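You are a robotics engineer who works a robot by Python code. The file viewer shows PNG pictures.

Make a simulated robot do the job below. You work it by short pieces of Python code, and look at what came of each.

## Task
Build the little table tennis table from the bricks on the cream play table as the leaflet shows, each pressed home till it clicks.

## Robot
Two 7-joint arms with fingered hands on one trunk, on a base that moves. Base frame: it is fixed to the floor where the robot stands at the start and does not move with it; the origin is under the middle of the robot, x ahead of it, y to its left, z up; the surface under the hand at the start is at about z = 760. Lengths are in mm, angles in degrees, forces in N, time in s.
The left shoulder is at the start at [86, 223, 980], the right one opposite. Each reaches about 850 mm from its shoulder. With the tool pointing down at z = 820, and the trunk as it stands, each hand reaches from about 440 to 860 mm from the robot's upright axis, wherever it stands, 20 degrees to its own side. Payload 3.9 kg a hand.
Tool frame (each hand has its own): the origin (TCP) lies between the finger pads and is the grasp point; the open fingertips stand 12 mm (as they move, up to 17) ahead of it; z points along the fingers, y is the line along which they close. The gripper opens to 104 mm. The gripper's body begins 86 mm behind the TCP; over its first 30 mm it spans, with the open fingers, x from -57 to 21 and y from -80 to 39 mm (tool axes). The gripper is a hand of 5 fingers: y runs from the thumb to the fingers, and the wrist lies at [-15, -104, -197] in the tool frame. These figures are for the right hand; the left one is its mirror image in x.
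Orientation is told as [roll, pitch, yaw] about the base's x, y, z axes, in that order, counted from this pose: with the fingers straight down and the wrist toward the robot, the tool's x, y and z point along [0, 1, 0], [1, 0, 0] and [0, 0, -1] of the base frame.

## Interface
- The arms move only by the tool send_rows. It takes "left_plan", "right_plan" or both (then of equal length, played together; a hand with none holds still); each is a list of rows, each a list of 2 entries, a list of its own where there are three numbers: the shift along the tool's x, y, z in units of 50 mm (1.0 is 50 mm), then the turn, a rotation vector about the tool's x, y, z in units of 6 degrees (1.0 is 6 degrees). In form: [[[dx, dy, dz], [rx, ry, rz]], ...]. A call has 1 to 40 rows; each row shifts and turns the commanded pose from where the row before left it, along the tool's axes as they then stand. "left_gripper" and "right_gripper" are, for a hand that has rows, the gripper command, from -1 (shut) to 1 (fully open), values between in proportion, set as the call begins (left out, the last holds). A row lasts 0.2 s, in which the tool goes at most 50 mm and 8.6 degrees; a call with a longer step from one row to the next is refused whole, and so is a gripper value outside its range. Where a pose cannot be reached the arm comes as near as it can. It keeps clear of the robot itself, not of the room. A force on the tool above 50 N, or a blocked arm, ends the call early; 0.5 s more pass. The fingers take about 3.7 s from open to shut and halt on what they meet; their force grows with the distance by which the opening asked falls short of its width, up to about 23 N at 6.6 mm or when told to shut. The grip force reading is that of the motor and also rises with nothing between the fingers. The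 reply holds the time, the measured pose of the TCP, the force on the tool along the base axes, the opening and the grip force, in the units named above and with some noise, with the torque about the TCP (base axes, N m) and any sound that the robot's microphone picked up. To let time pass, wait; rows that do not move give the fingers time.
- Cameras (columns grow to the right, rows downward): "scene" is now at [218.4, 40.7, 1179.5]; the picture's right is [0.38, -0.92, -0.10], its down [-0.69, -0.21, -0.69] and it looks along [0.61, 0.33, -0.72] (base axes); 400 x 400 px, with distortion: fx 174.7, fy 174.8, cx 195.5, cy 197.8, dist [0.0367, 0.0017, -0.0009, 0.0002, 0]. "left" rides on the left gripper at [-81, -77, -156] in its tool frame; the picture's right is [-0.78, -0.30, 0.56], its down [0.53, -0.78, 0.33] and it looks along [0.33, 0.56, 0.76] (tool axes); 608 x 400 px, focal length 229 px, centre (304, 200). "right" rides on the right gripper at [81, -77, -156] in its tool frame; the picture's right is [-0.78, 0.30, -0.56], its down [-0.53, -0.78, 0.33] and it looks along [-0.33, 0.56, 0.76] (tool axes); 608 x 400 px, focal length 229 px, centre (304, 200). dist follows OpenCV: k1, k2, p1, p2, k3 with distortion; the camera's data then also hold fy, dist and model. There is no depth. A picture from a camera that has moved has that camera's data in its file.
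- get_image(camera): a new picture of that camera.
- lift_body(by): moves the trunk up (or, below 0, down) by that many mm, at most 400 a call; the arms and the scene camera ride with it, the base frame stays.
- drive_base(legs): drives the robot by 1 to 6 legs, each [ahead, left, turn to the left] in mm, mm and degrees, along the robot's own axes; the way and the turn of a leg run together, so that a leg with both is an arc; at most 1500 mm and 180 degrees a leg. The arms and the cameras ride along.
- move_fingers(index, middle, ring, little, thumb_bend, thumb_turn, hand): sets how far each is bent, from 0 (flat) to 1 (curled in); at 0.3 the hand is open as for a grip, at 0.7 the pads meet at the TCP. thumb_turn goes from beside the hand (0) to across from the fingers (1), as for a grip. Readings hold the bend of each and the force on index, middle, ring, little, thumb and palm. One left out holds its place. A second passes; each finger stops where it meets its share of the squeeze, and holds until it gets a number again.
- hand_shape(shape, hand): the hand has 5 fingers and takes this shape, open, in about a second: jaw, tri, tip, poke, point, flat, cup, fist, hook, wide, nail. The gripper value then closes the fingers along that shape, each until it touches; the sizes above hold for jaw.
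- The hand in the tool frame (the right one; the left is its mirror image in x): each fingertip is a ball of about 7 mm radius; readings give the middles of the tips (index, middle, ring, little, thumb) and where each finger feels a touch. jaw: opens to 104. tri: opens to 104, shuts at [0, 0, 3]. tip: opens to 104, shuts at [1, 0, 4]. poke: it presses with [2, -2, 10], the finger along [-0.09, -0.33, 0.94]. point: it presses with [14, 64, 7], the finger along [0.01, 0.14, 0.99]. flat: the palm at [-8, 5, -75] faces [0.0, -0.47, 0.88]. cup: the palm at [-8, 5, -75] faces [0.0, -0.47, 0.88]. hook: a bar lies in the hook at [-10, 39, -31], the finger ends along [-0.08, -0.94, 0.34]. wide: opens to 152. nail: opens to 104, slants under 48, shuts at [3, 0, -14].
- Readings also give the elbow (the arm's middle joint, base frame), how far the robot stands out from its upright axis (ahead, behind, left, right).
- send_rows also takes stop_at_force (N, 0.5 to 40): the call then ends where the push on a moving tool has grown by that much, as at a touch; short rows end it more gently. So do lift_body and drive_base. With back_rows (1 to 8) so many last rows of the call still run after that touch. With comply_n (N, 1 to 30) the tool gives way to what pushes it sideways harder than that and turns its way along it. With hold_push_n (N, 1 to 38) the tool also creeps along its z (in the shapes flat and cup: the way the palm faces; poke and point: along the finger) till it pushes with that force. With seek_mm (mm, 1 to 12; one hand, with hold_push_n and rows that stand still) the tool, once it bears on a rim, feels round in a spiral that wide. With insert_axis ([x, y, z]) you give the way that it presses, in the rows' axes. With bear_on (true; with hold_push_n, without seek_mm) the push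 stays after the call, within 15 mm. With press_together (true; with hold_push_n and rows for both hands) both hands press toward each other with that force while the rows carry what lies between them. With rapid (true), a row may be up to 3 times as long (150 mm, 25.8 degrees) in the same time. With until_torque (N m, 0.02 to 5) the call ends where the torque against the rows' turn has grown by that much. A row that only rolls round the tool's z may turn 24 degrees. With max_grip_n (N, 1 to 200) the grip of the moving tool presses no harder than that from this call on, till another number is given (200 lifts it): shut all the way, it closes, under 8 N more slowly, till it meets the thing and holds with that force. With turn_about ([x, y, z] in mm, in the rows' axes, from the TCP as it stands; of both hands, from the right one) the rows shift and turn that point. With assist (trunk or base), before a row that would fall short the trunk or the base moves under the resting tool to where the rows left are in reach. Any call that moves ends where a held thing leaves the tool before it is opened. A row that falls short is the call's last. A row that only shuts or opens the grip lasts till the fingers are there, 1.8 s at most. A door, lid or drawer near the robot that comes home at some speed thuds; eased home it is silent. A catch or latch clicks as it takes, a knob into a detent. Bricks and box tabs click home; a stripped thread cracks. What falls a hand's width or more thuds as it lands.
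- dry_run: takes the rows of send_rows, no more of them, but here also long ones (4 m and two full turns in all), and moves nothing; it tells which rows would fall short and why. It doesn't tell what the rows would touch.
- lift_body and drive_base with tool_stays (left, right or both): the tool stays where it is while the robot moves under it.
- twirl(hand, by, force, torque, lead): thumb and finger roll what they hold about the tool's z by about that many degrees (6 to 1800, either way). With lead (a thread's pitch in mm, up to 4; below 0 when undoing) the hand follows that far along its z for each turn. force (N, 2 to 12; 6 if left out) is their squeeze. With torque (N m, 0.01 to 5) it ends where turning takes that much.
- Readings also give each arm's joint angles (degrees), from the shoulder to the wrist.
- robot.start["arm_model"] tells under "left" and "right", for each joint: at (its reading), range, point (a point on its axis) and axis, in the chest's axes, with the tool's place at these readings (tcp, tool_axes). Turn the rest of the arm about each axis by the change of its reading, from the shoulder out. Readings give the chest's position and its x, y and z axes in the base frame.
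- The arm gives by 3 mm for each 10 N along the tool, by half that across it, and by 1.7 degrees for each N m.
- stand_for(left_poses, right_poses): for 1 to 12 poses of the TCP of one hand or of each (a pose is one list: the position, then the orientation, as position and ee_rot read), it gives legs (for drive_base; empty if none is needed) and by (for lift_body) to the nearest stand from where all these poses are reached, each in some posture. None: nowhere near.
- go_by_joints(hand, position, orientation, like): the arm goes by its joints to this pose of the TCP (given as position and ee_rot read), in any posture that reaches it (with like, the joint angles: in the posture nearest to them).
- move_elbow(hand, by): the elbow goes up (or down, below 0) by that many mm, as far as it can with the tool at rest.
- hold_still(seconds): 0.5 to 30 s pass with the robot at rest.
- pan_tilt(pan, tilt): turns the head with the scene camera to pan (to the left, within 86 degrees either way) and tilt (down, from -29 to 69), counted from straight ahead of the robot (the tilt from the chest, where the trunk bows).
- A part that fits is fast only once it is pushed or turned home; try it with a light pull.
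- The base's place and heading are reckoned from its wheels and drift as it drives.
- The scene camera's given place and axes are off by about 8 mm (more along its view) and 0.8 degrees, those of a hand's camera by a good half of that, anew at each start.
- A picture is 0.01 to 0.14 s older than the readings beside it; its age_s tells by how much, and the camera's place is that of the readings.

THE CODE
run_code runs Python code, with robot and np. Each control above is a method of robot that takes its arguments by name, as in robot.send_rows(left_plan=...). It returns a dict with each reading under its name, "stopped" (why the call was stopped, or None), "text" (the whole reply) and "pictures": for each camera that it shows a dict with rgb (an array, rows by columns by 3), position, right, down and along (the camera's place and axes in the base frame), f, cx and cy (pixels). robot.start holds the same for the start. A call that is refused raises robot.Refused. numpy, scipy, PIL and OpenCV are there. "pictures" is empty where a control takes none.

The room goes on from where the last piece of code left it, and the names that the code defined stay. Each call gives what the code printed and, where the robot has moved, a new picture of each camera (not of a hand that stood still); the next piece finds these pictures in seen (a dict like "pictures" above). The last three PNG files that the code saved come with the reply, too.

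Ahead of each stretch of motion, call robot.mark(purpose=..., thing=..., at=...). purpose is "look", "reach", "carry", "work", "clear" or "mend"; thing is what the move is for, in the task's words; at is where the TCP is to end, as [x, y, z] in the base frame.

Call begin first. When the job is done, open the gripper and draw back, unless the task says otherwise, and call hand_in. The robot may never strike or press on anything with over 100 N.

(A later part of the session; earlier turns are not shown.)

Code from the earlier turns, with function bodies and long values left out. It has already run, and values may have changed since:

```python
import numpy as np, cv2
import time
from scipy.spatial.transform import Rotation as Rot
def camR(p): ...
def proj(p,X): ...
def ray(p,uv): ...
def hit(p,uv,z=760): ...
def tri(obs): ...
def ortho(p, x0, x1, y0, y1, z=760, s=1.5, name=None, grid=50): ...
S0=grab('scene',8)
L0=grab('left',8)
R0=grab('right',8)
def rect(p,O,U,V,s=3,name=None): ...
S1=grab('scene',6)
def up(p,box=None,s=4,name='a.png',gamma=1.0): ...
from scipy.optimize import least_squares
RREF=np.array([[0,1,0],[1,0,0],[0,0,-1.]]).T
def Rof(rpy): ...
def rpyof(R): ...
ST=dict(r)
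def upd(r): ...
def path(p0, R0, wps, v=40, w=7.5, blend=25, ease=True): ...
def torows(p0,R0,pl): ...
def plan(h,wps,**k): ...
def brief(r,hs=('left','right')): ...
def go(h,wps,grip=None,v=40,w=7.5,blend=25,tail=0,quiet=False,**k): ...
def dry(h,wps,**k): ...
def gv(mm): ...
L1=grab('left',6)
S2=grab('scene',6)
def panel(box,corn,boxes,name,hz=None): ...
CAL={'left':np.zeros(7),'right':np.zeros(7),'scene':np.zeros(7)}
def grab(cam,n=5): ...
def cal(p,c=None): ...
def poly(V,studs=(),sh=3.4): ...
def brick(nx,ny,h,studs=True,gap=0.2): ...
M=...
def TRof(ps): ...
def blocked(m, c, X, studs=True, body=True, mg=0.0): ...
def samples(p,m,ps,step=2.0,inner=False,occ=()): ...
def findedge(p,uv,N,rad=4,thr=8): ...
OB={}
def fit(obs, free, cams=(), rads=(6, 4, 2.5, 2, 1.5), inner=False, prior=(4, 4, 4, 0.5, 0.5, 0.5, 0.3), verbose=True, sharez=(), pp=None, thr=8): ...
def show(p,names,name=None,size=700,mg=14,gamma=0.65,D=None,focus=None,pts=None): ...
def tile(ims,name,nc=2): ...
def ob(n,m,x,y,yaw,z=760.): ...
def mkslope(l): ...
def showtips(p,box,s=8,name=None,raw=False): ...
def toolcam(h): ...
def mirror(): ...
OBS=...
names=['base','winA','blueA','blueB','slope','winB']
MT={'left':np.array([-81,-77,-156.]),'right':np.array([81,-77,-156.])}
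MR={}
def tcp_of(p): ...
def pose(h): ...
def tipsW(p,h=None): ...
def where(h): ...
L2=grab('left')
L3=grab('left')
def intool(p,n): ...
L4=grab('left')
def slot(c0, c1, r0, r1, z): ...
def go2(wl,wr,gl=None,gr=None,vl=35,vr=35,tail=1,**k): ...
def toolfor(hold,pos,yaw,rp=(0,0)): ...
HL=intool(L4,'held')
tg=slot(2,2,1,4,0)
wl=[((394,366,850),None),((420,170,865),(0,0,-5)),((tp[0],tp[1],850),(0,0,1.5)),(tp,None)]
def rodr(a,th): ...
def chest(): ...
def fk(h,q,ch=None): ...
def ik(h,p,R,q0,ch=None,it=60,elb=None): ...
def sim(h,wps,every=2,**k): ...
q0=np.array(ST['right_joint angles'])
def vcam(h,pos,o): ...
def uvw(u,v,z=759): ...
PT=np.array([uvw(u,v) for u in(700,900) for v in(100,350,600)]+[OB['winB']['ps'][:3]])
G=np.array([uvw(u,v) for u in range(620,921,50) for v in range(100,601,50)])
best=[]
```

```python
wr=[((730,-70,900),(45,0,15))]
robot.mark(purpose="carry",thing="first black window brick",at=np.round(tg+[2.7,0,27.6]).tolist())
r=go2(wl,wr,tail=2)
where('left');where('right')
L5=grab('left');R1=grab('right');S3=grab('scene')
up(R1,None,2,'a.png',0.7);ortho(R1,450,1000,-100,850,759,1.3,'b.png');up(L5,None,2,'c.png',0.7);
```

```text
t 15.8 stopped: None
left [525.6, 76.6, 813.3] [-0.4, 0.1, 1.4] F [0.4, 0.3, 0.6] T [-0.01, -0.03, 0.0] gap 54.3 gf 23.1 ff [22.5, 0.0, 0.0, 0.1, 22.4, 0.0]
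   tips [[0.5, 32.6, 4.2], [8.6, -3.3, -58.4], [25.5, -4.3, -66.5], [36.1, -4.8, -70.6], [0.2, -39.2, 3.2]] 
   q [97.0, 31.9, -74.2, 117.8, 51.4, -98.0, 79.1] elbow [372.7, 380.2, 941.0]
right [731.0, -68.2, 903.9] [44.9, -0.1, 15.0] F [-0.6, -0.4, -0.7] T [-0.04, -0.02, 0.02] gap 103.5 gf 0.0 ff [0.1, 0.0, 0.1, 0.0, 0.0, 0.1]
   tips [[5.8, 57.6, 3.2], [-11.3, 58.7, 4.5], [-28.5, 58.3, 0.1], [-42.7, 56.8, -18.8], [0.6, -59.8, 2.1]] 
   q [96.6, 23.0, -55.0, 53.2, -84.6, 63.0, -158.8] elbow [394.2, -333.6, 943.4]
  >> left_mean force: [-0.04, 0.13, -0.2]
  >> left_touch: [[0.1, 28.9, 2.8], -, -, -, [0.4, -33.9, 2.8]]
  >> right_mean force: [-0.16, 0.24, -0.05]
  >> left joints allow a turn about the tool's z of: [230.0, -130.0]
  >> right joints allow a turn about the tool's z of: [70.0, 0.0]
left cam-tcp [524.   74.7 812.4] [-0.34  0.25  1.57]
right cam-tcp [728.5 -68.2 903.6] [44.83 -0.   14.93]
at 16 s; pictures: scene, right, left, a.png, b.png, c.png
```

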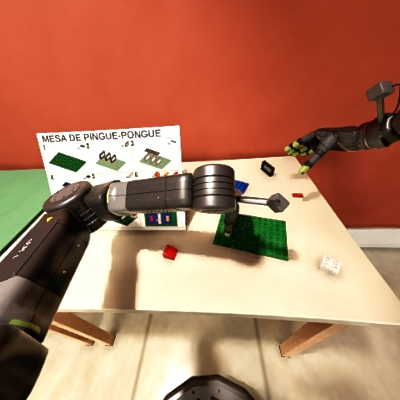

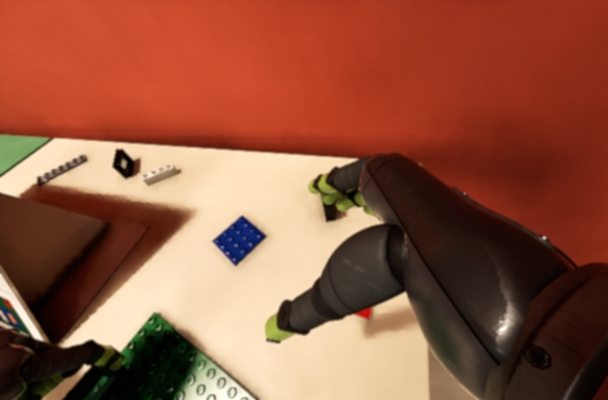

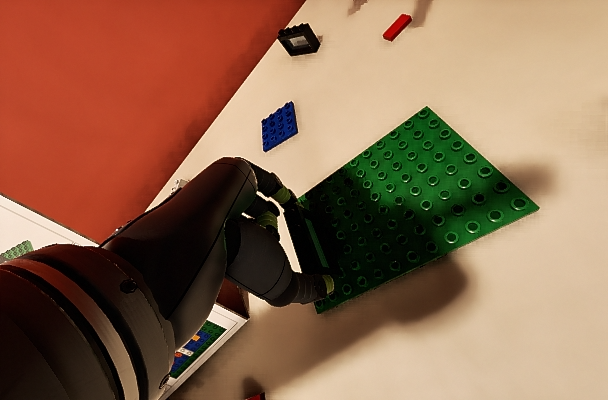

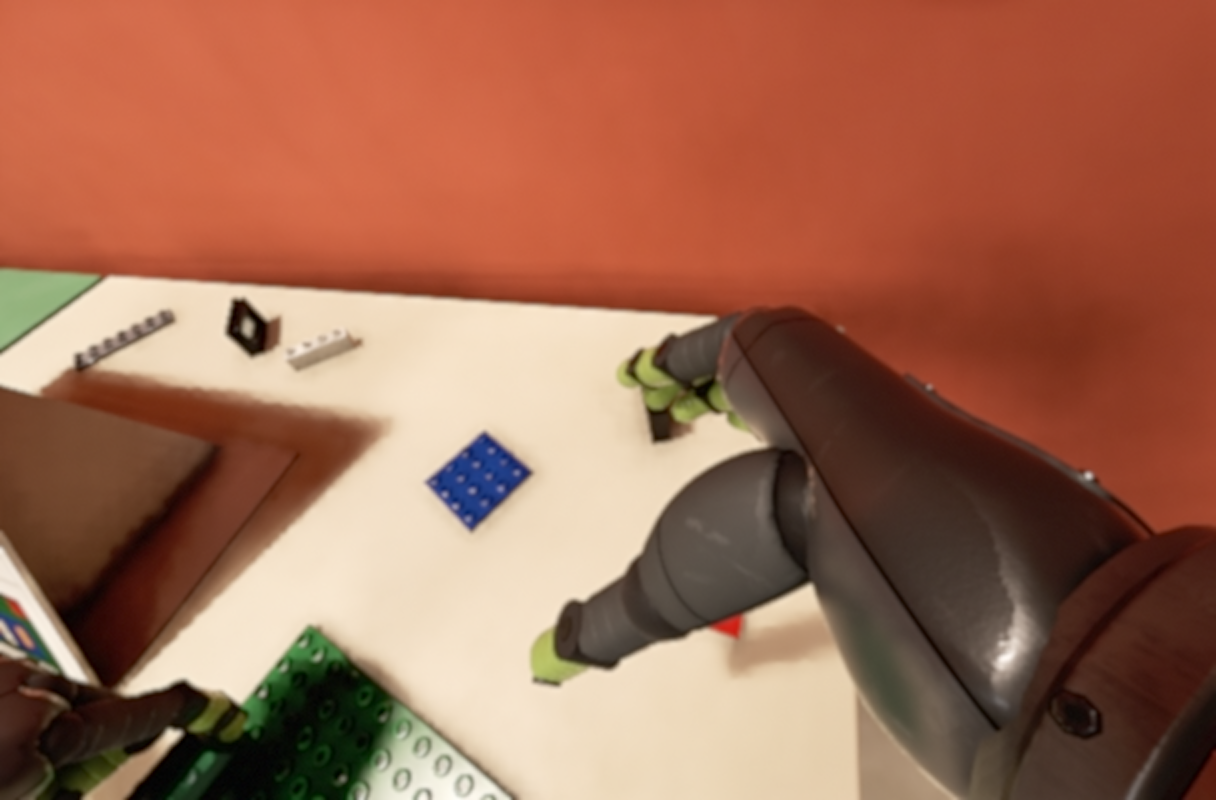

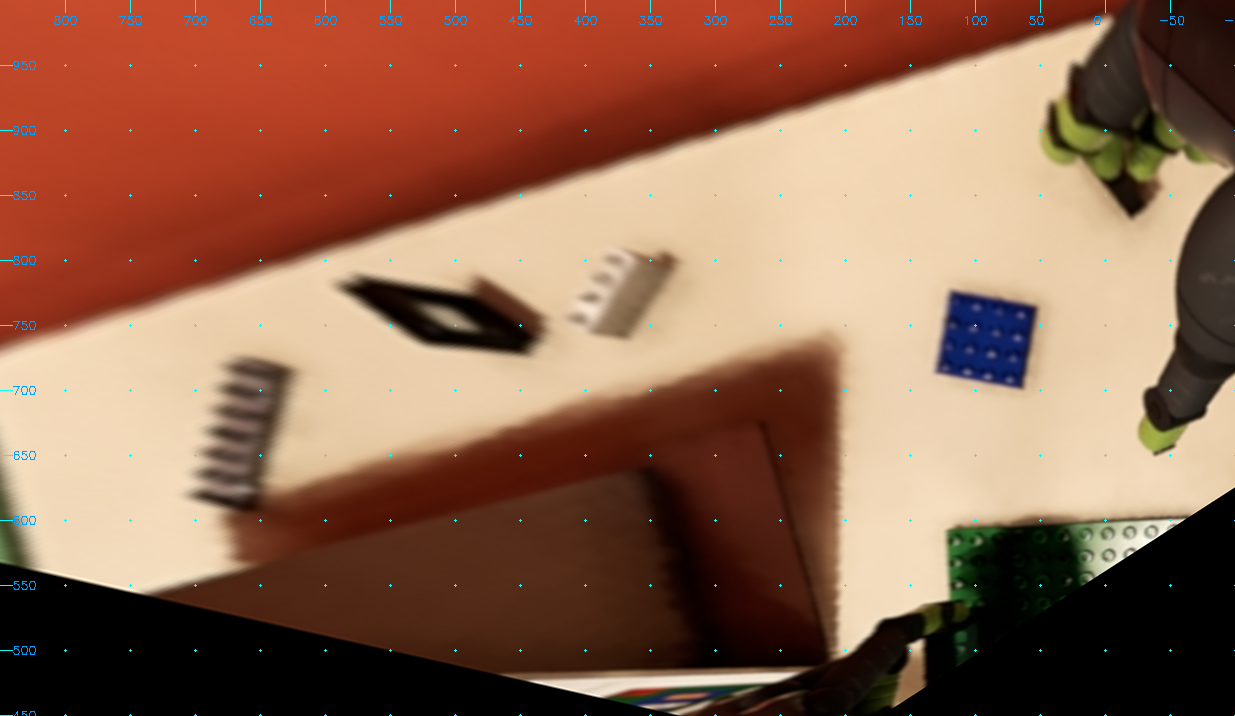

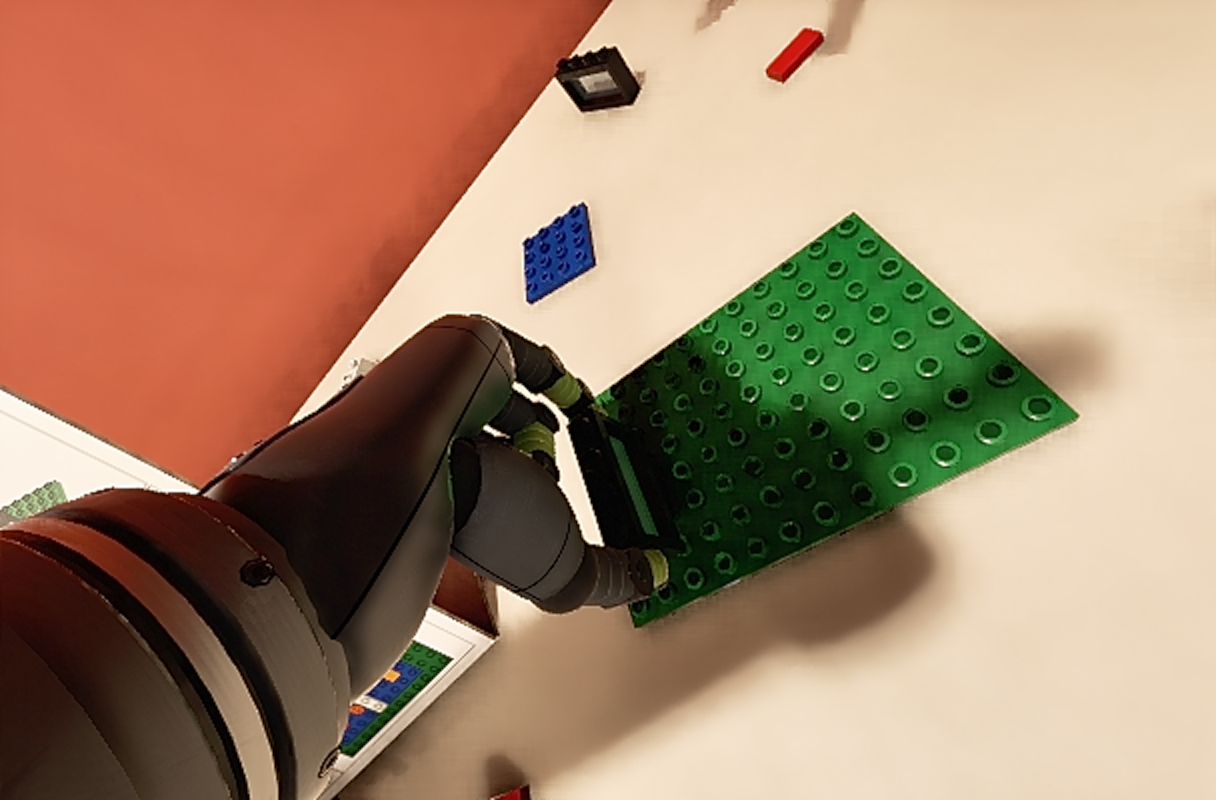

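```python
def cal(p,c=None):
    c=CAL[p['cam']] if c is None else c
    if '_R' not in p:
        u,_,vt=np.linalg.svd(camR(p));p['_R']=u@vt
    R=p['_R'];q=dict(p);pos=p['position']+c[:3]@R
    R2=Rot.from_rotvec(np.radians(c[3:6])).as_matrix().T@R
    if p.get('d') is not None:
        Q=Rot.from_rotvec(np.radians(p['d'][3:])).as_matrix();pos=pos+p['d'][:3];R2=R2@Q.T
    q['position']=pos;q['right'],q['down'],q['along']=R2;q.pop('_R')
    if p['cam']!='scene': q['cx']=303.5;q['cy']=199.5
    return q
def tcp_of(p):
    h=p['cam'];u,_,vt=np.linalg.svd(camR(p));R=(u@vt).T@MR[h];pos=p['position']
    if p.get('d') is not None: R=Rot.from_rotvec(np.radians(p['d'][3:])).as_matrix()@R;pos=pos+p['d'][:3]
    return pos-R@MT[h],R
HM={}
m=np.zeros((400,608),np.uint8);cv2.fillPoly(m,[np.array([(0,255),(50,238),(98,238),(215,150),(250,150),(278,165),(306,185),(306,208),(290,212),(290,250),(305,272),(330,272),(347,300),(347,328),(320,328),(262,312),(225,285),(215,325),(182,355),(170,400),(0,400)])],1);HM['left']=m>0
m=np.zeros((400,608),np.uint8);cv2.fillPoly(m,[np.array([(608,255),(575,255),(410,148),(365,148),(330,162),(303,178),(303,205),(325,225),(318,270),(262,305),(260,348),(300,342),(400,300),(420,360),(450,400),(608,400)])],1);HM['right']=m>0
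for p in(L0,L1,L2,L3,L5,R0,R1):p['mask']=HM[p['cam']]
def fit(obs,free,cams=(),pics=(),rads=(6,4,2.5,2,1.5),inner=False,prior=(5,5,12,.6,.6,.6,.6),dprior=(.8,.8,.8,.08,.08,.08),verbose=1,sharez=(),pp=None,thr=8):
    keys=[(OB[n]['ps'],i) for n,ix in free.items() for i in ix]+[(CAL[c],i) for c in cams for i in range(7)]
    for p in pics:
        if p.get('d') is None:p['d']=np.zeros(6)
        keys+=[(p['d'],i) for i in range(6)]
    def get(): return np.array([a[i] for a,i in keys]+([OB[sharez[0]]['ps'][2]] if sharez else []))
    def put(x):
        for (a,i),v in zip(keys,x):a[i]=v
        for n in sharez:OB[n]['ps'][2]=x[-1]
        for n,o in OB.items():
            if o.get('slot'):o['ps'][:3]=slot(*o['slot']);o['ps'][3:]=OB['base']['ps'][3:]
    for rad in rads:
        D=[]
        for ob_ in obs:
            p,n=ob_[:2];q=cal(p);o=OB[n];occ=[(OB[k]['m'],OB[k]['ps']) for k in (ob_[2] if len(ob_)>2 else []) if k!=n]
            if o.get('nomask'):q['mask']=p.get('mask2')
            X,N,S=samples(q,o['m'],o['ps'],inner=inner or o.get('inner',False),occ=occ)
            if len(X)==0:continue
            t,R=TRof(o['ps']);e,ok=findedge(q,proj(q,X@R.T+t)+N*(S*CAL[p['cam']][6])[:,None],N,rad,thr);D.append((p,n,X[ok],N[ok],S[ok],e[ok]))
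        x0=get()
        def res(dx,split=False):
            put(x0+dx);out=[];cc={}
            for p,n,X,N,S,e in D:
                if id(p) not in cc:cc[id(p)]=cal(p)
                t,R=TRof(OB[n]['ps']);out.append((((proj(cc[id(p)],X@R.T+t)-e)*N).sum(1)+S*CAL[p['cam']][6]*OB[n].get('bias',1)))
            if split:return out
            r=np.hstack(out);sc=max(0.25,rad/6);r=np.sign(r)*np.sqrt(np.log1p((r/sc)**2))*sc/0.3
            pr=[CAL[c]/np.array(prior) for c in cams]+[p['d']/np.array(dprior) for p in pics]
            if pp is not None: pr.append(np.atleast_1d(pp()))
            return np.hstack([r]+pr)
        def jac(dx):
            r0=res(dx);J=np.empty((len(r0),len(dx)))
            for i in range(len(dx)):
                d=dx.copy();d[i]+=1e-4;J[:,i]=(res(d)-r0)/1e-4
            return J
        s=least_squares(res,np.zeros(len(x0)),jac=jac,max_nfev=20,ftol=1e-5);put(x0+s.x)
    if verbose:
        print('; '.join('%s %s %d %.2f %.2f'%(d[0]['cam'][0],d[1],len(r),np.median(np.abs(r)),np.mean(np.abs(r)<.5)) for d,r in zip(D,res(s.x,True)) if len(r)))
        sd=np.sqrt(np.diag(np.linalg.pinv(s.jac.T@s.jac)))
        for n,a in[(n,OB[n]['ps']) for n in free]+[(c,CAL[c]) for c in cams]+[('pic '+p['cam'],p['d']) for p in pics]:
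            print(n,np.round(a,2),'sd',np.round([v for k,v in zip(keys,sd) if k[0] is a],2))
    return D
for p in(R1,L5,L2,L3):
    ns={id(R1):['base','blueB'],id(L5):['base','blueB','winB'],id(L2):['base','slope','blueA','winA'],id(L3):['slope','blueA','winA']}[id(p)]
    fit([(p,n) for n in ns],{},pics=[p],dprior=(3,3,3,.3,.3,.3),verbose=1);OBS+=[(p,n) for n in ns]
fit([(L5,'red'),(R0,'red')],{'red':[0,1,5]});OBS+=[(L5,'red'),(R0,'red')];names+=['red']
PICS=[L0,L1,L2,L3,L5,R0,R1,S0,S1,S2]
t0=time.time()
D=fit(OBS,{n:[0,1,5] for n in names},['left','right','scene'],pics=PICS,sharez=[n for n in OB if n!='held'],rads=(2,1.5),pp=mirror);print(time.time()-t0)
tile([show(L5,['base'],D=D),show(R1,['base'],D=D),show(L5,['winB'],D=D),show(L5,['red'],D=D)],'a.png')
```

```text
r base 80 0.24 0.65; r blueB 55 0.06 1.00
pic right [ 2.57 -1.74 -0.98 -0.11  0.1   0.16] sd [0.87 0.98 0.76 0.18 0.12 0.07]
l base 204 0.09 0.71; l blueB 39 0.05 1.00; l winB 40 0.10 1.00
pic left [ 1.6   1.1  -0.55 -0.11 -0.19 -0.11] sd [0.14 0.36 0.24 0.08 0.04 0.02]
l base 66 0.08 1.00; l slope 54 0.14 1.00; l blueA 41 0.10 1.00; l winA 61 0.19 0.79
pic left [-1.04  1.7   0.27 -0.08 -0.04 -0.02] sd [0.33 0.36 0.17 0.07 0.09 0.02]
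l slope 62 0.15 0.95; l blueA 36 0.06 1.00; l winA 45 0.13 0.84
pic left [-1.07  1.61 -2.05 -0.21 -0.21 -0.05] sd [0.56 0.46 0.29 0.11 0.18 0.03]
l red 33 0.04 1.00; r red 8 0.31 1.00
red [ 739.93 -111.2   757.01    0.      0.    -78.49] sd [0.12 0.14 0.8 ]
l base 147 0.04 1.00; l base 83 0.05 1.00; l winA 39 0.09 0.95; l winA 63 0.06 0.95; l blueA 45 0.08 1.00; l blueA 50 0.04 1.00; l blueB 36 0.04 1.00; l blueB 25 0.04 1.00; l slope 32 0.06 0.78; l slope 47 0.09 1.00; r base 150 0.05 1.00; r blueB 36 0.05 1.00; r slope 47 0.12 0.85; r winB 21 0.09 1.00; l winB 21 0.04 1.00; s base 81 0.07 1.00; s blueA 26 0.03 1.00; s blueB 16 0.06 1.00; s slope 9 0.05 1.00; s winA 19 0.12 1.00; s base 81 0.03 1.00; s blueA 21 0.06 1.00; s blueB 17 0.05 1.00; s slope 19 0.06 1.00; s winA 17 0.14 1.00; s base 81 0.08 1.00; s blueA 28 0.05 1.00; s blueB 15 0.07 1.00; s slope 12 0.02 1.00; s winA 20 0.09 0.95; r base 81 0.23 0.65; r blueB 55 0.05 1.00; l base 204 0.11 0.72; l blueB 39 0.04 1.00; l winB 40 0.04 1.00; l base 66 0.07 1.00; l slope 55 0.13 1.00; l blueA 41 0.04 1.00; l winA 63 0.06 0.95; l slope 62 0.11 1.00; l blueA 36 0.05 1.00; l winA 43 0.06 1.00; l red 33 0.04 1.00; r red 8 0.19 1.00
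base [541.92  18.92 762.31   0.     0.     1.69] sd [1.59 0.61 0.1 ]
winA [395.08 365.31 762.31   0.     0.   -15.45] sd [1.57 0.64 0.14]
blueA [309.5  495.71 762.31   0.     0.   -18.23] sd [1.63 0.75 0.14]
blueB [742.39  85.68 762.31   0.     0.   -11.13] sd [1.57 0.81 0.19]
slope [413.7  215.9  762.31   0.     0.    92.54] sd [1.55 0.59 0.2 ]
winB [860.23  -7.96 762.31   0.     0.    37.75] sd [1.65 0.97 0.27]
red [ 738.91 -113.34  762.31    0.      0.    -78.79] sd [1.68 0.83 0.81]
left [ -0.75  -0.99 -10.18  -0.16  -0.47   0.56  -0.25] sd [1.13 1.49 1.39 0.07 0.07 0.09 0.02]
right [ 0.23 -2.74  7.26 -0.12  0.17  0.66 -0.74] sd [1.15 1.51 1.48 0.11 0.11 0.1  0.03]
scene [  2.66  -0.16 -20.78   0.03  -0.25   0.07  -0.23] sd [1.21 1.81 1.38 0.09 0.1  0.08 0.02]
pic left [-0.33 -0.31 -0.28 -0.04  0.06  0.05] sd [0.44 0.48 0.4  0.05 0.05 0.04]
pic left [ 0.34 -0.55  0.1   0.07 -0.02 -0.02] sd [0.41 0.44 0.37 0.05 0.05 0.04]
pic left [-0.47  0.73  0.58  0.01 -0.01  0.01] sd [0.43 0.44 0.37 0.05 0.06 0.04]
pic left [ 0.25  0.13 -1.34 -0.01 -0.01  0.02] sd [0.44 0.45 0.37 0.06 0.07 0.04]
pic left [ 0.28 -0.22  0.89 -0.02 -0.03 -0.05] sd [0.5  0.54 0.44 0.06 0.05 0.04]
pic right [-0.28  0.15  0.15 -0.02 -0.02 -0.03] sd [0.55 0.76 0.63 0.07 0.07 0.06]
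pic right [ 0.48 -0.12 -0.25  0.02  0.01  0.03] sd [0.61 0.74 0.63 0.08 0.07 0.06]
pic scene [-0.23 -0.16  0.33  0.02  0.03 -0.  ] sd [0.59 0.62 0.56 0.06 0.06 0.05]
pic scene [ 0.31  0.56 -0.49  0.02 -0.05 -0.02] sd [0.62 0.7  0.6  0.07 0.06 0.06]
pic scene [-0.28 -0.14  0.33 -0.    0.03  0.02] sd [0.6  0.64 0.56 0.06 0.06 0.05]
5.301656007766724
at 16 s; pictures: a.png
```

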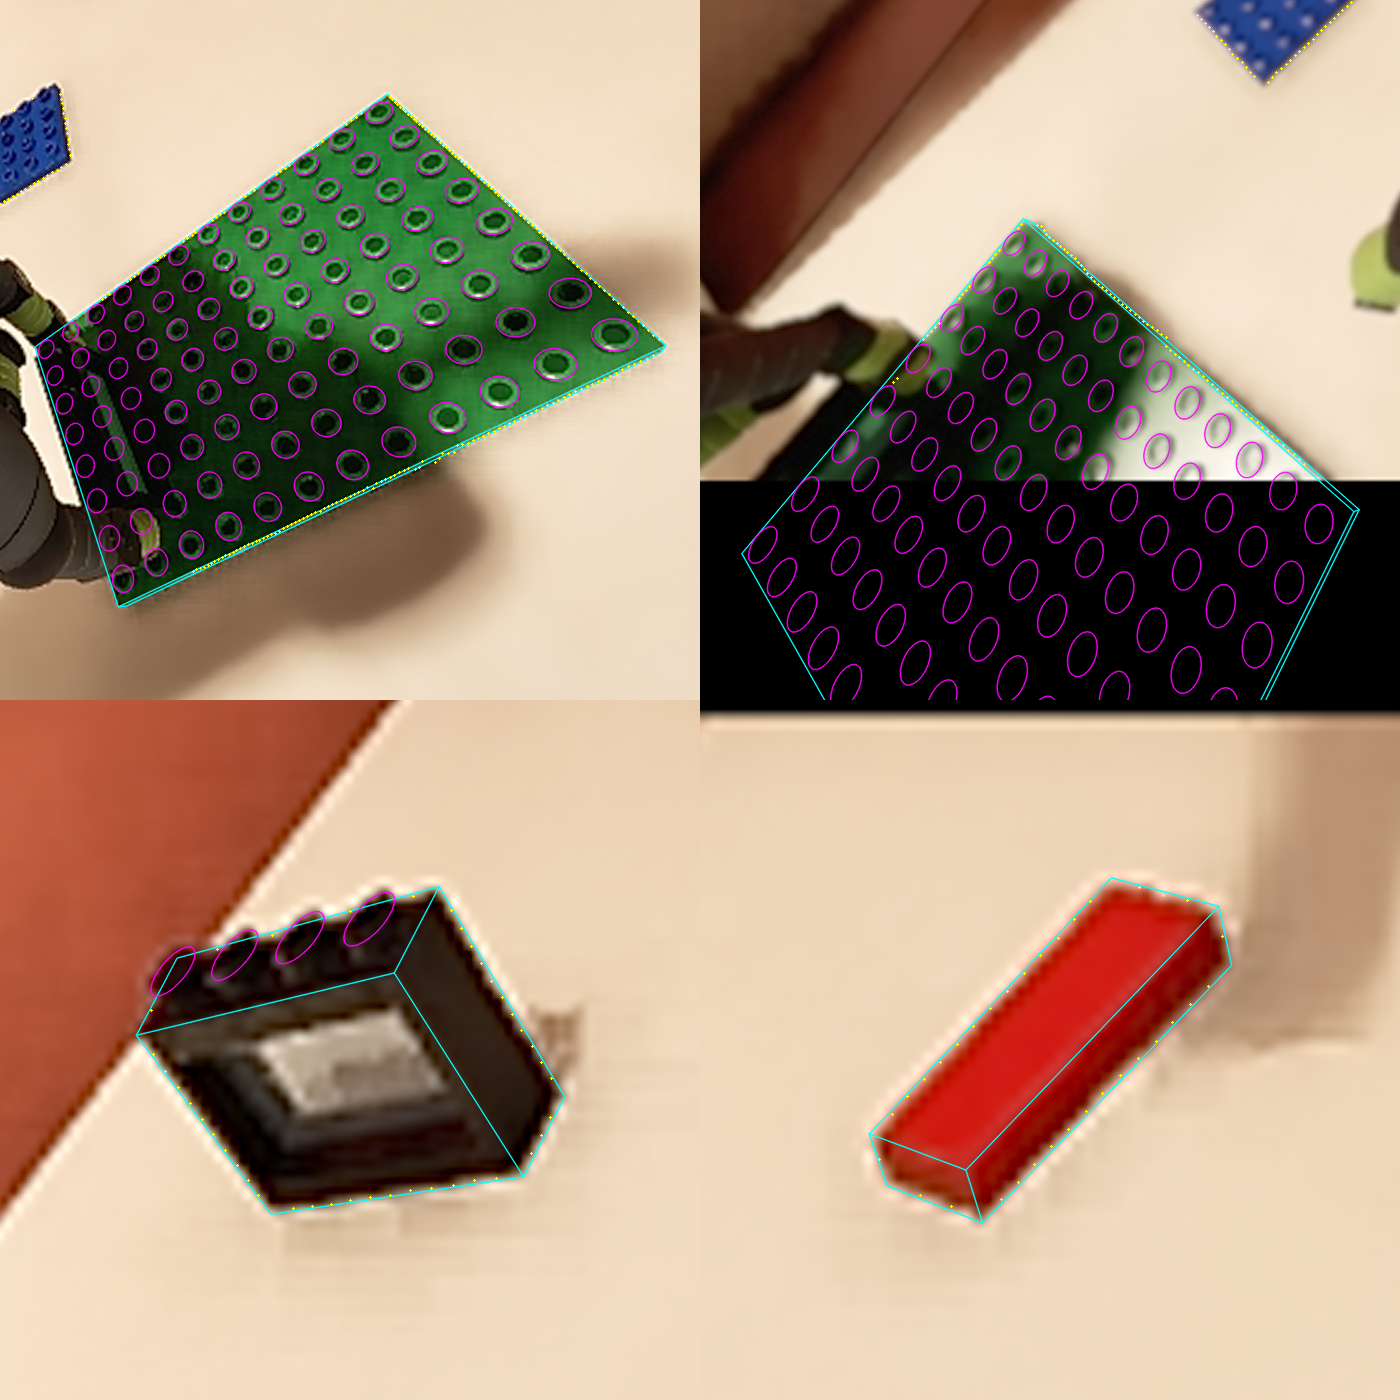

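```python
def sethold(p,hold,n='held'):
    t,R=tcp_of(p);OB[n]['ps'][:3]=t+R@hold[0];OB[n]['ps'][3:]=Rot.from_matrix(R@hold[1]).as_euler('xyz',degrees=True)
def ph(h): print('in tool',np.round(h[0],2),'obj rpy at tool ref',np.round(Rot.from_matrix(RREF@h[1]).as_euler('xyz',degrees=True),2))
OB['held']['nomask']=True
sethold(L4,HL);D=fit([(L4,'held')],{'held':range(6)},rads=(3,2,1.5,1.5));HL=intool(L4,'held');ph(HL)
sethold(L5,HL);im0=show(L5,['held'],gamma=0.4,pts=tipsW(L5))
L5g=dict(L5);L5g['rgb']=255*(L5['rgb']/255)**0.6
D=fit([(L5g,'held')],{'held':range(6)},rads=(2,1.5,1.5),thr=4);H5=intool(L5,'held');ph(H5)
tile([im0,show(L5g,['held'],D=D,gamma=0.7)],'a.png')
print(slot(2,2,1,4,0))
```

```text
l held 67 0.05 0.96
held [390.43 365.26 768.12   1.89  -1.78 -15.92] sd [0.31 0.13 0.48 0.23 0.71 0.32]
in tool [-2.45 -3.88 19.1 ] obj rpy at tool ref [ 1.56 -1.73 -0.14]
l held 63 0.13 0.76
held [520.97  72.28 792.95   1.62  -4.03  -0.19] sd [0.24 0.19 0.51 0.31 0.4  0.27]
in tool [-1.88 -3.44 20.36] obj rpy at tool ref [ 1.99 -4.23 -1.74]
[524.2755089   74.42352759 768.7126562 ]
at 16 s; pictures: a.png
```

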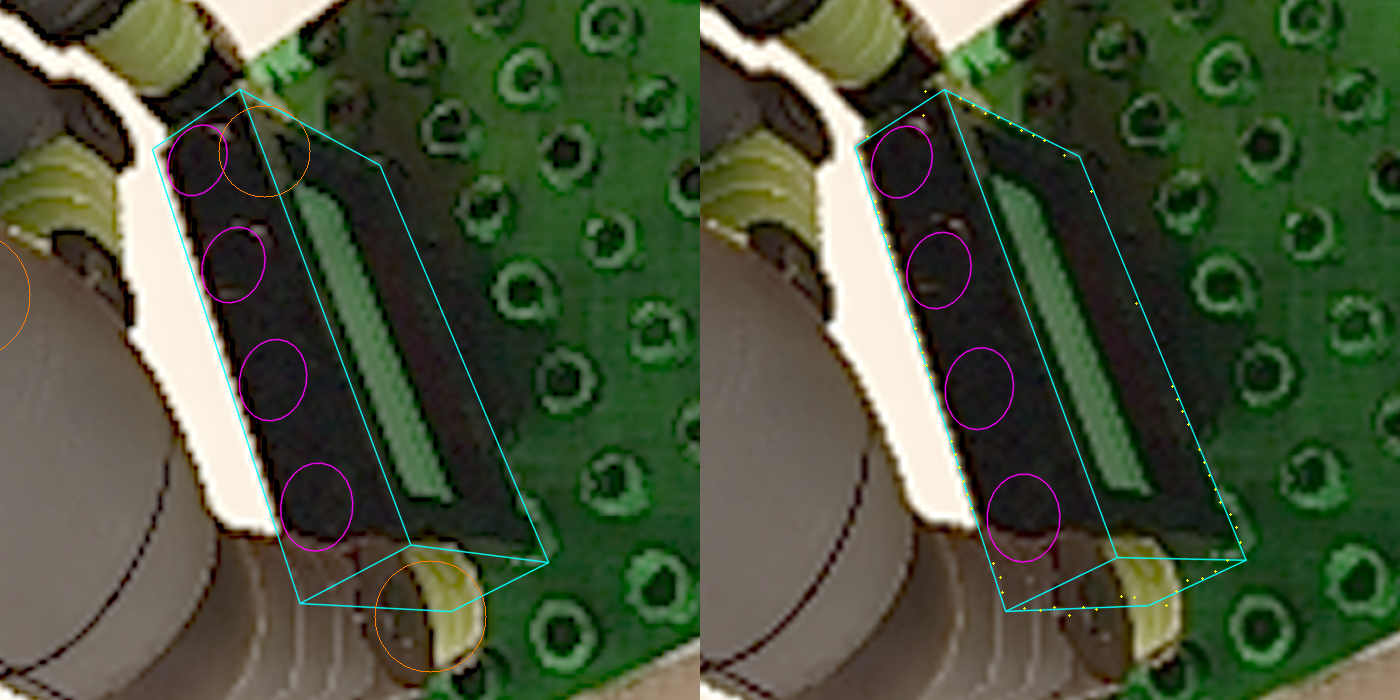

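```python
L4['mask']=HM['left'];L4['d']=L3['d'].copy()
OB['held']['ps'][:]=OB['winA']['ps'];OB['held']['ps'][0]-=2
D=fit([(L4,'held')],{'held':[0,1,5]},rads=(3,2,1.5,1.5));HL=intool(L4,'held');ph(HL)
def stretch(p,hi=70):
    q=dict(p);q['rgb']=np.clip(p['rgb']*255/hi,0,255);return q
a=show(stretch(L4),['held'],gamma=0.7);a2=show(stretch(L4),[],focus=['held'],gamma=0.7)
sethold(L5,HL);b=show(stretch(L5,50),['held'],gamma=0.7);b2=show(stretch(L5,50),[],focus=['held'],gamma=0.7)
tile([a,b,a2,b2],'a.png');print(OB['held']['ps'])
tile([show(stretch(R1,120),['held']),show(stretch(S3,120),['held'])],'b.png')
```

```text
l held 67 0.07 0.93
held [394.21 366.17 762.31   0.     0.   -15.15] sd [0.12 0.05 0.15]
in tool [-0.78 -0.71 23.59] obj rpy at tool ref [-0.33  0.07  0.59]
[523.66353583  73.44084757 789.70650976  -0.68650586   0.28875573   2.10898391]
at 16 s; pictures: a.png, b.png
```

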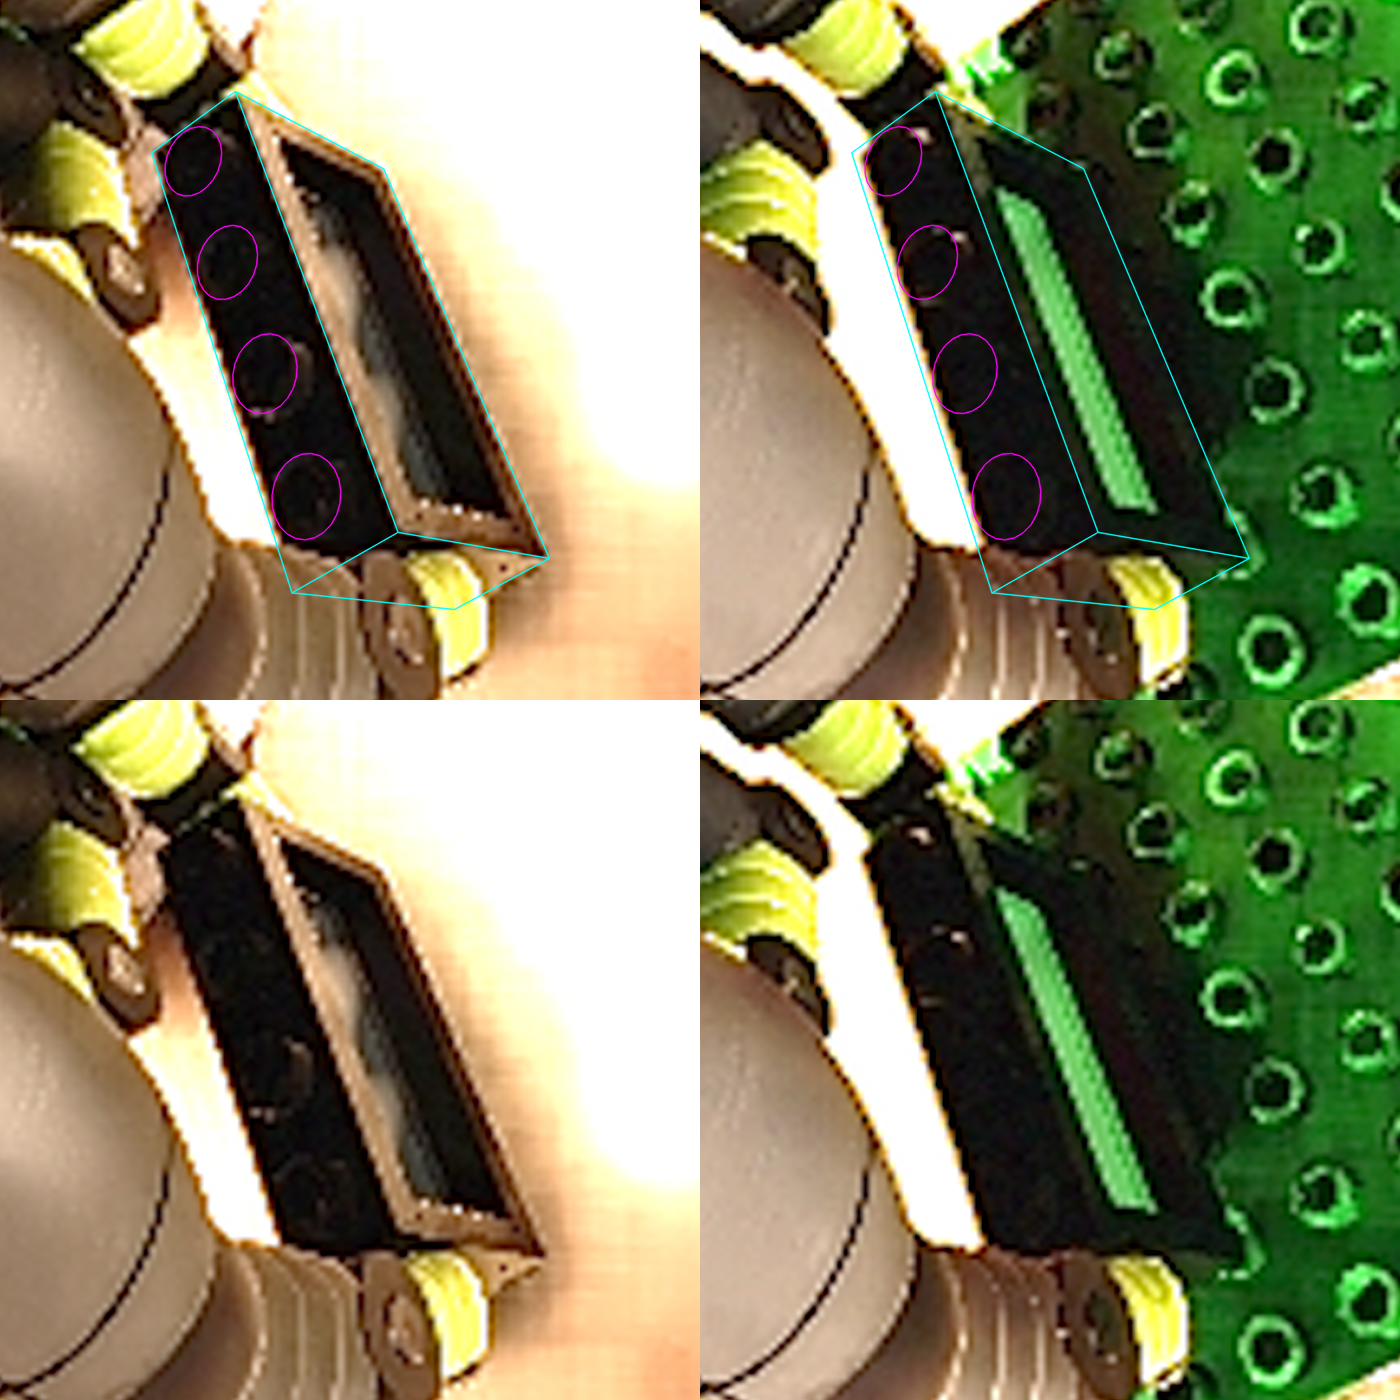

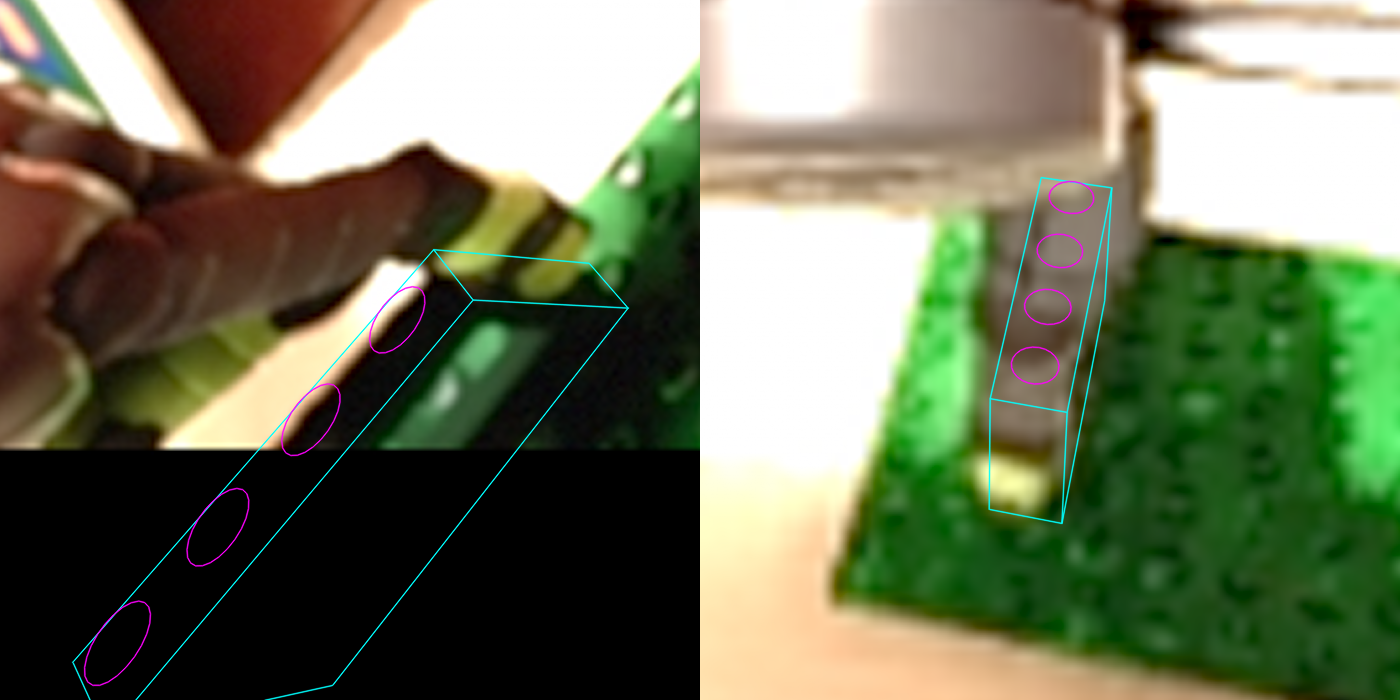

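```python
L4['d']=L3['d'];OB['winA2']=dict(m=M['win'],ps=np.array([394.21,366.17,762.31,0,0,-15.15]),nomask=True)
OBS+=[(L4,'winA2')];names+=['winA2']
OBS=[o for o in OBS if not(o[0] is R1 and o[1]=='base')]
ob('winC','win',755,472,48,OB['base']['ps'][2]);ob('black','black',665,657,76,OB['base']['ps'][2]);ob('net','net',772,357,-35,OB['base']['ps'][2])
fit([(R1,'winC'),(R1,'black'),(R1,'net'),(R0,'net')],{n:[0,1,5] for n in('winC','black','net')})
OBS+=[(R1,'base')]
def pp1(): return np.r_[mirror(),(intool(L4,'winA2')[0][:2]-[0.2,-2.7])/0.4]
D=fit(OBS,{n:[0,1,5] for n in names},['left','right','scene'],pics=PICS,sharez=[n for n in OB if n!='held'],rads=(1.5,1.5),pp=pp1,verbose=0)
for n in OB:print(n,np.round(OB[n]['ps'],2))
print(CAL);ZT=OB['base']['ps'][2]
HL=intool(L4,'winA2');ph(HL)
TRUE={}
def pose(h):
    p=robot.get_image(camera=h)['pictures'][h];p['cam']=h
    q=TRUE.get(h)
    if q is not None and np.linalg.norm(q['position']-p['position'])<0.5 and q.get('d') is not None:p['d']=q['d']
    return tcp_of(p)
def loc(h,ns,occ=(),n=5,verbose=1,dp=1.2,rads=(4,2.5,1.5,1.5)):
    p=grab(h,n);p['mask']=HM[h];p['D']=fit([(p,k,occ) for k in ns],{},pics=[p],dprior=(dp,dp,dp,.1,.1,.1),rads=rads,verbose=verbose);TRUE[h]=p;return p
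TRUE['left']=L5;TRUE['right']=R1
tg=slot(2,2,1,4,0);yb=OB['base']['ps'][5]
p_,R_=toolfor(HL,tg+[0,0,6],yb);print(p_,rpyof(R_));where('left')
r=go('left',[(p_,R_)],v=8,tail=2)
L6=loc('left',['base','blueB','winB','red'],occ=['held'])
sethold(L6,HL);print('err',OB['held']['ps']-np.r_[tg,0,0,yb])
tile([show(R1,['winC']),show(R1,['black']),show(R1,['net']),show(L6,['base','held'],D=L6['D'])],'a.png')
```

```text
r winC 12 0.05 1.00; r black 28 0.12 0.89; r net 17 0.05 0.76; r net 22 0.11 0.82
winC [763.56 489.68 762.31   0.     0.    53.19] sd [0.33 1.02 0.55]
black [664.51 639.9  762.31   0.     0.    73.93] sd [0.64 0.43 0.82]
net [768.78 348.12 762.31   0.     0.   -35.05] sd [0.33 0.25 0.67]
base [540.22  19.54 760.96   0.     0.     1.69]
winA [393.37 366.13 760.96   0.     0.   -15.48]
blueA [307.74 496.64 760.96   0.     0.   -18.24]
blueB [740.77  86.32 760.96   0.     0.   -11.14]
slope [411.98 216.59 760.96   0.     0.    92.54]
winB [858.59  -7.36 760.96   0.     0.    37.72]
red [ 737.22 -112.73  760.96    0.      0.    -78.8 ]
yellow [304.48 598.2  760.96   0.     0.    75.51]
clear [ 492.   -157.    760.96    0.      0.    -15.  ]
net [768.78 348.12 760.96   0.     0.   -35.05]
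held [523.66  73.44 789.71  -0.69   0.29   2.11]
winA2 [392.48 367.   760.96   0.     0.   -15.19]
winC [763.56 489.68 760.96   0.     0.    53.19]
black [664.51 639.9  760.96   0.     0.    73.93]
{'left': array([  0.00072521,   1.14754729, -10.14073768,  -0.17702595,  -0.46604123,   0.57221396,  -0.23790399]), 'right': array([-0.6234991 , -0.65484694,  7.45242869, -0.0829054 ,  0.12864468,  0.68425358, -0.72986144]), 'scene': array([  1.59722557,   1.665237  , -20.81850553,   0.03056844,  -0.2669078 ,   0.07723374,  -0.22264211])}
in tool [-0.11 -2.57 24.92] obj rpy at tool ref [-0.3   0.06  0.56]
[525.12344008  75.06481004 798.28489684] [ 0.30432522 -0.05330984  1.12769312]
left cam-tcp [524.7  74.5 813.2] [-0.36  0.2   1.52]
t 17.4 stopped: None
left [527.8, 75.3, 799.4] [0.3, -0.1, 1.4] F [-0.8, 0.8, -0.1] T [0.0, 0.0, -0.01] gap 54.4 gf 23.0 ff [22.6, 0.0, 0.0, 0.1, 22.7, 0.1]
   tips [[0.5, 32.6, 4.2], [8.6, -3.3, -58.4], [25.5, -4.3, -66.5], [36.1, -4.8, -70.6], [1.7, -39.3, 3.0]] 
   q [95.6, 32.1, -75.5, 117.8, 49.2, -97.2, 79.2] elbow [370.0, 381.3, 936.3]
  >> left_mean force: [-0.01, -0.41, 0.18]
  >> left_touch: [[0.3, 28.8, 3.8], -, -, -, [1.1, -33.4, 3.1]]
  >> right_mean force: [-0.32, 0.12, 0.3]
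  >> left joints allow a turn about the tool's z of: [230.0, -130.0]
l base 214 0.09 0.76; l blueB 40 0.06 1.00; l winB 38 0.03 1.00; l red 29 0.05 1.00
pic left [-0.59 -0.84  0.57 -0.05  0.07 -0.09] sd [0.1  0.18 0.19 0.04 0.04 0.02]
err [ 1.23374009  0.84938589  6.04188325  0.00707472 -0.03210662  0.39492702]
at 17 s; pictures: scene, left, a.png
```

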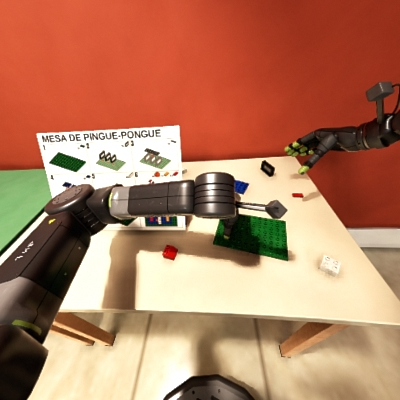

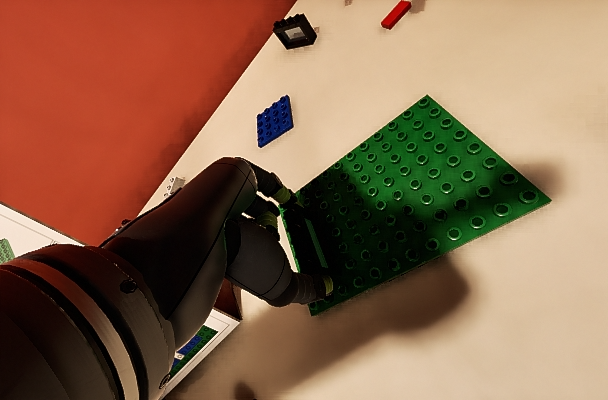

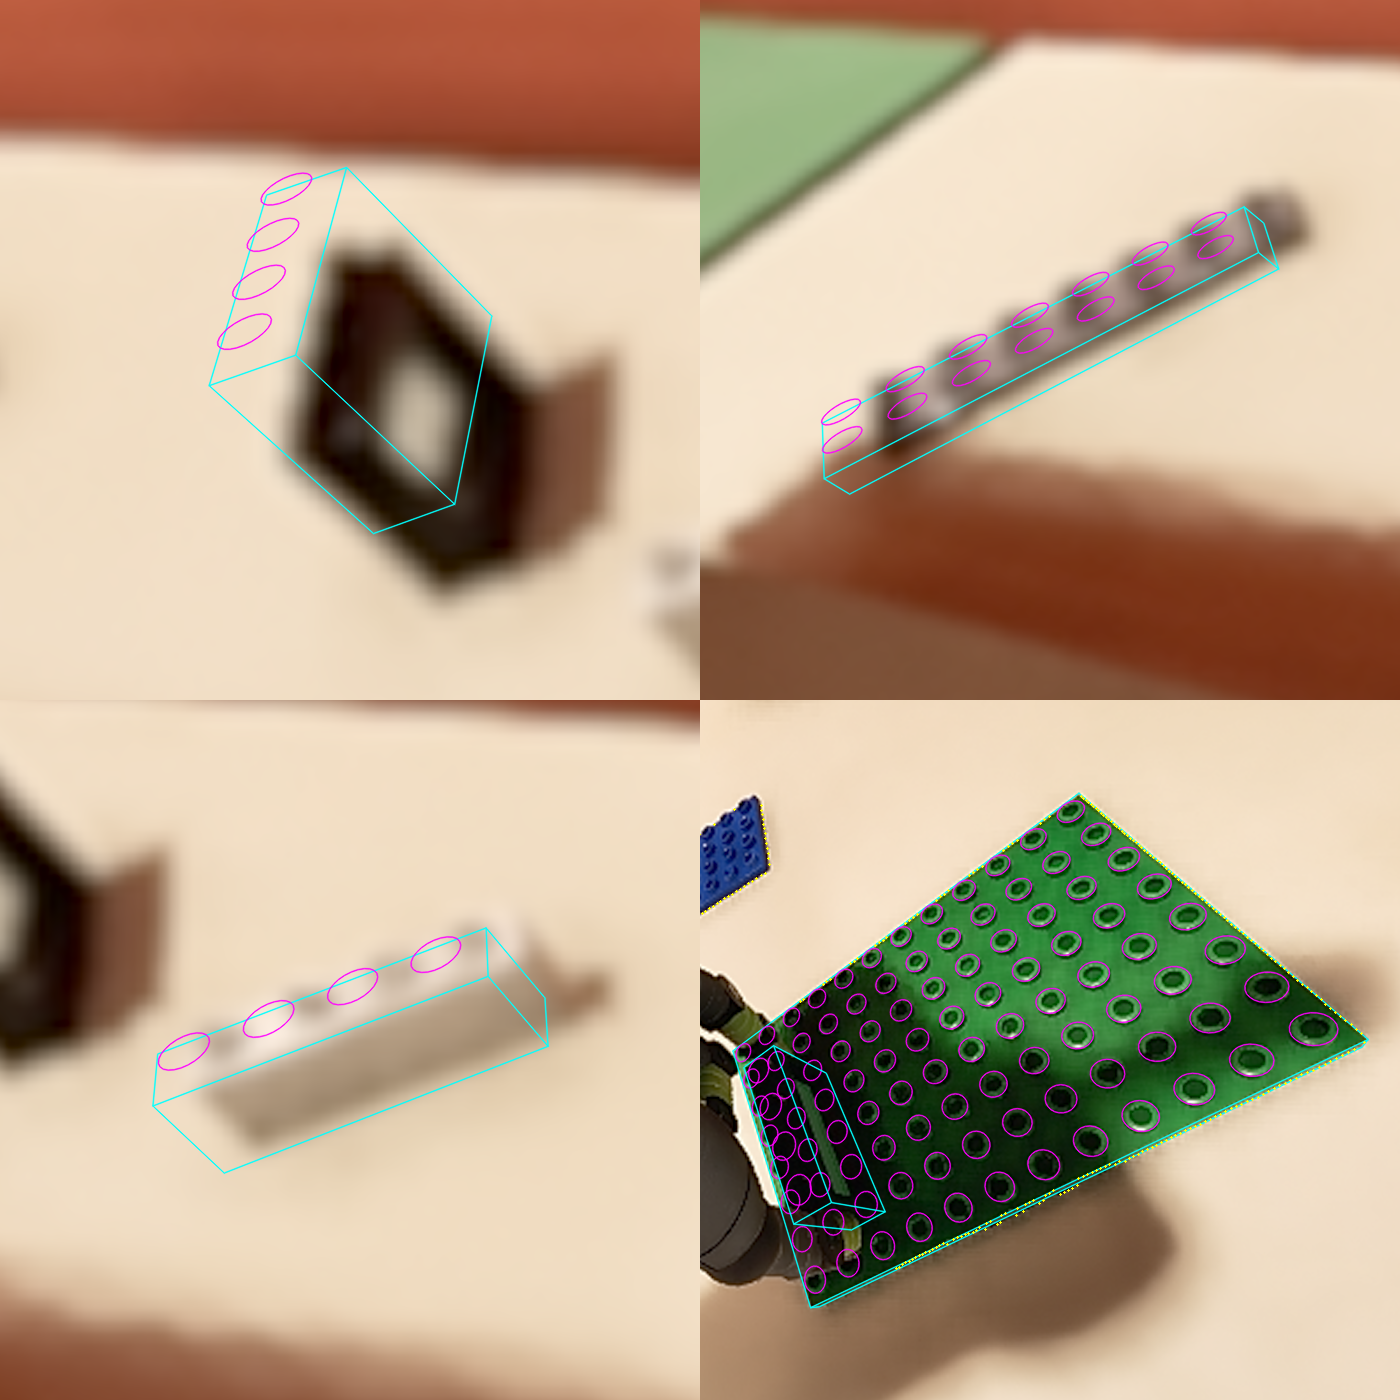

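```python
p_,R_=toolfor(HL,tg+[0,0,4],yb)
r=go('left',[(p_,R_),(p_-[0,0,4],None)],v=1.2,blend=0,tail=2,stop_at_force=4)
L7=loc('left',['base','blueB','winB','red'],occ=['held'])
sethold(L7,HL);print('err',OB['held']['ps']-np.r_[tg,0,0,yb])
tile([show(stretch(L7,50),['held']),show(stretch(L6,50),[],focus=['held'])],'a.png')
```

```text
t 19.2 stopped: stopped in row 6 (left hand): the force on the tool changed by as much as was asked; the commanded pose now lies on the row's line, as far along as the tool got
left [527.7, 75.9, 796.0] [0.4, -0.1, 1.0] F [0.0, 0.4, 1.3] T [-0.01, 0.03, -0.03] gap 54.4 gf 23.4 ff [23.0, 0.0, 0.0, 0.1, 22.7, 0.1]
   tips [[0.5, 32.6, 4.2], [8.6, -3.3, -58.4], [25.5, -4.3, -66.5], [36.1, -4.8, -70.6], [1.7, -39.3, 3.0]] 
   q [95.3, 32.2, -75.5, 117.8, 49.1, -96.7, 78.7] elbow [371.3, 381.7, 935.7]
  >> left_touch: [[0.0, 29.1, 4.6], -, -, -, [1.2, -33.8, 2.7]]
  >> left joints allow a turn about the tool's z of: [230.0, -130.0]
  >> stopped in row 6 (left hand): the force on the tool changed by as much as was asked; the commanded pose now lies on the row's line, as far along as the tool got
l base 210 0.08 0.74; l blueB 40 0.06 1.00; l winB 39 0.03 1.00; l red 27 0.04 1.00
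pic left [-2.27 -0.92  0.87  0.    0.05  0.01] sd [0.1  0.18 0.19 0.04 0.03 0.02]
err [ 1.00748852  0.47902047  4.21953979 -0.03272875  0.09429834 -0.12109012]
at 19 s; pictures: scene, a.png
```

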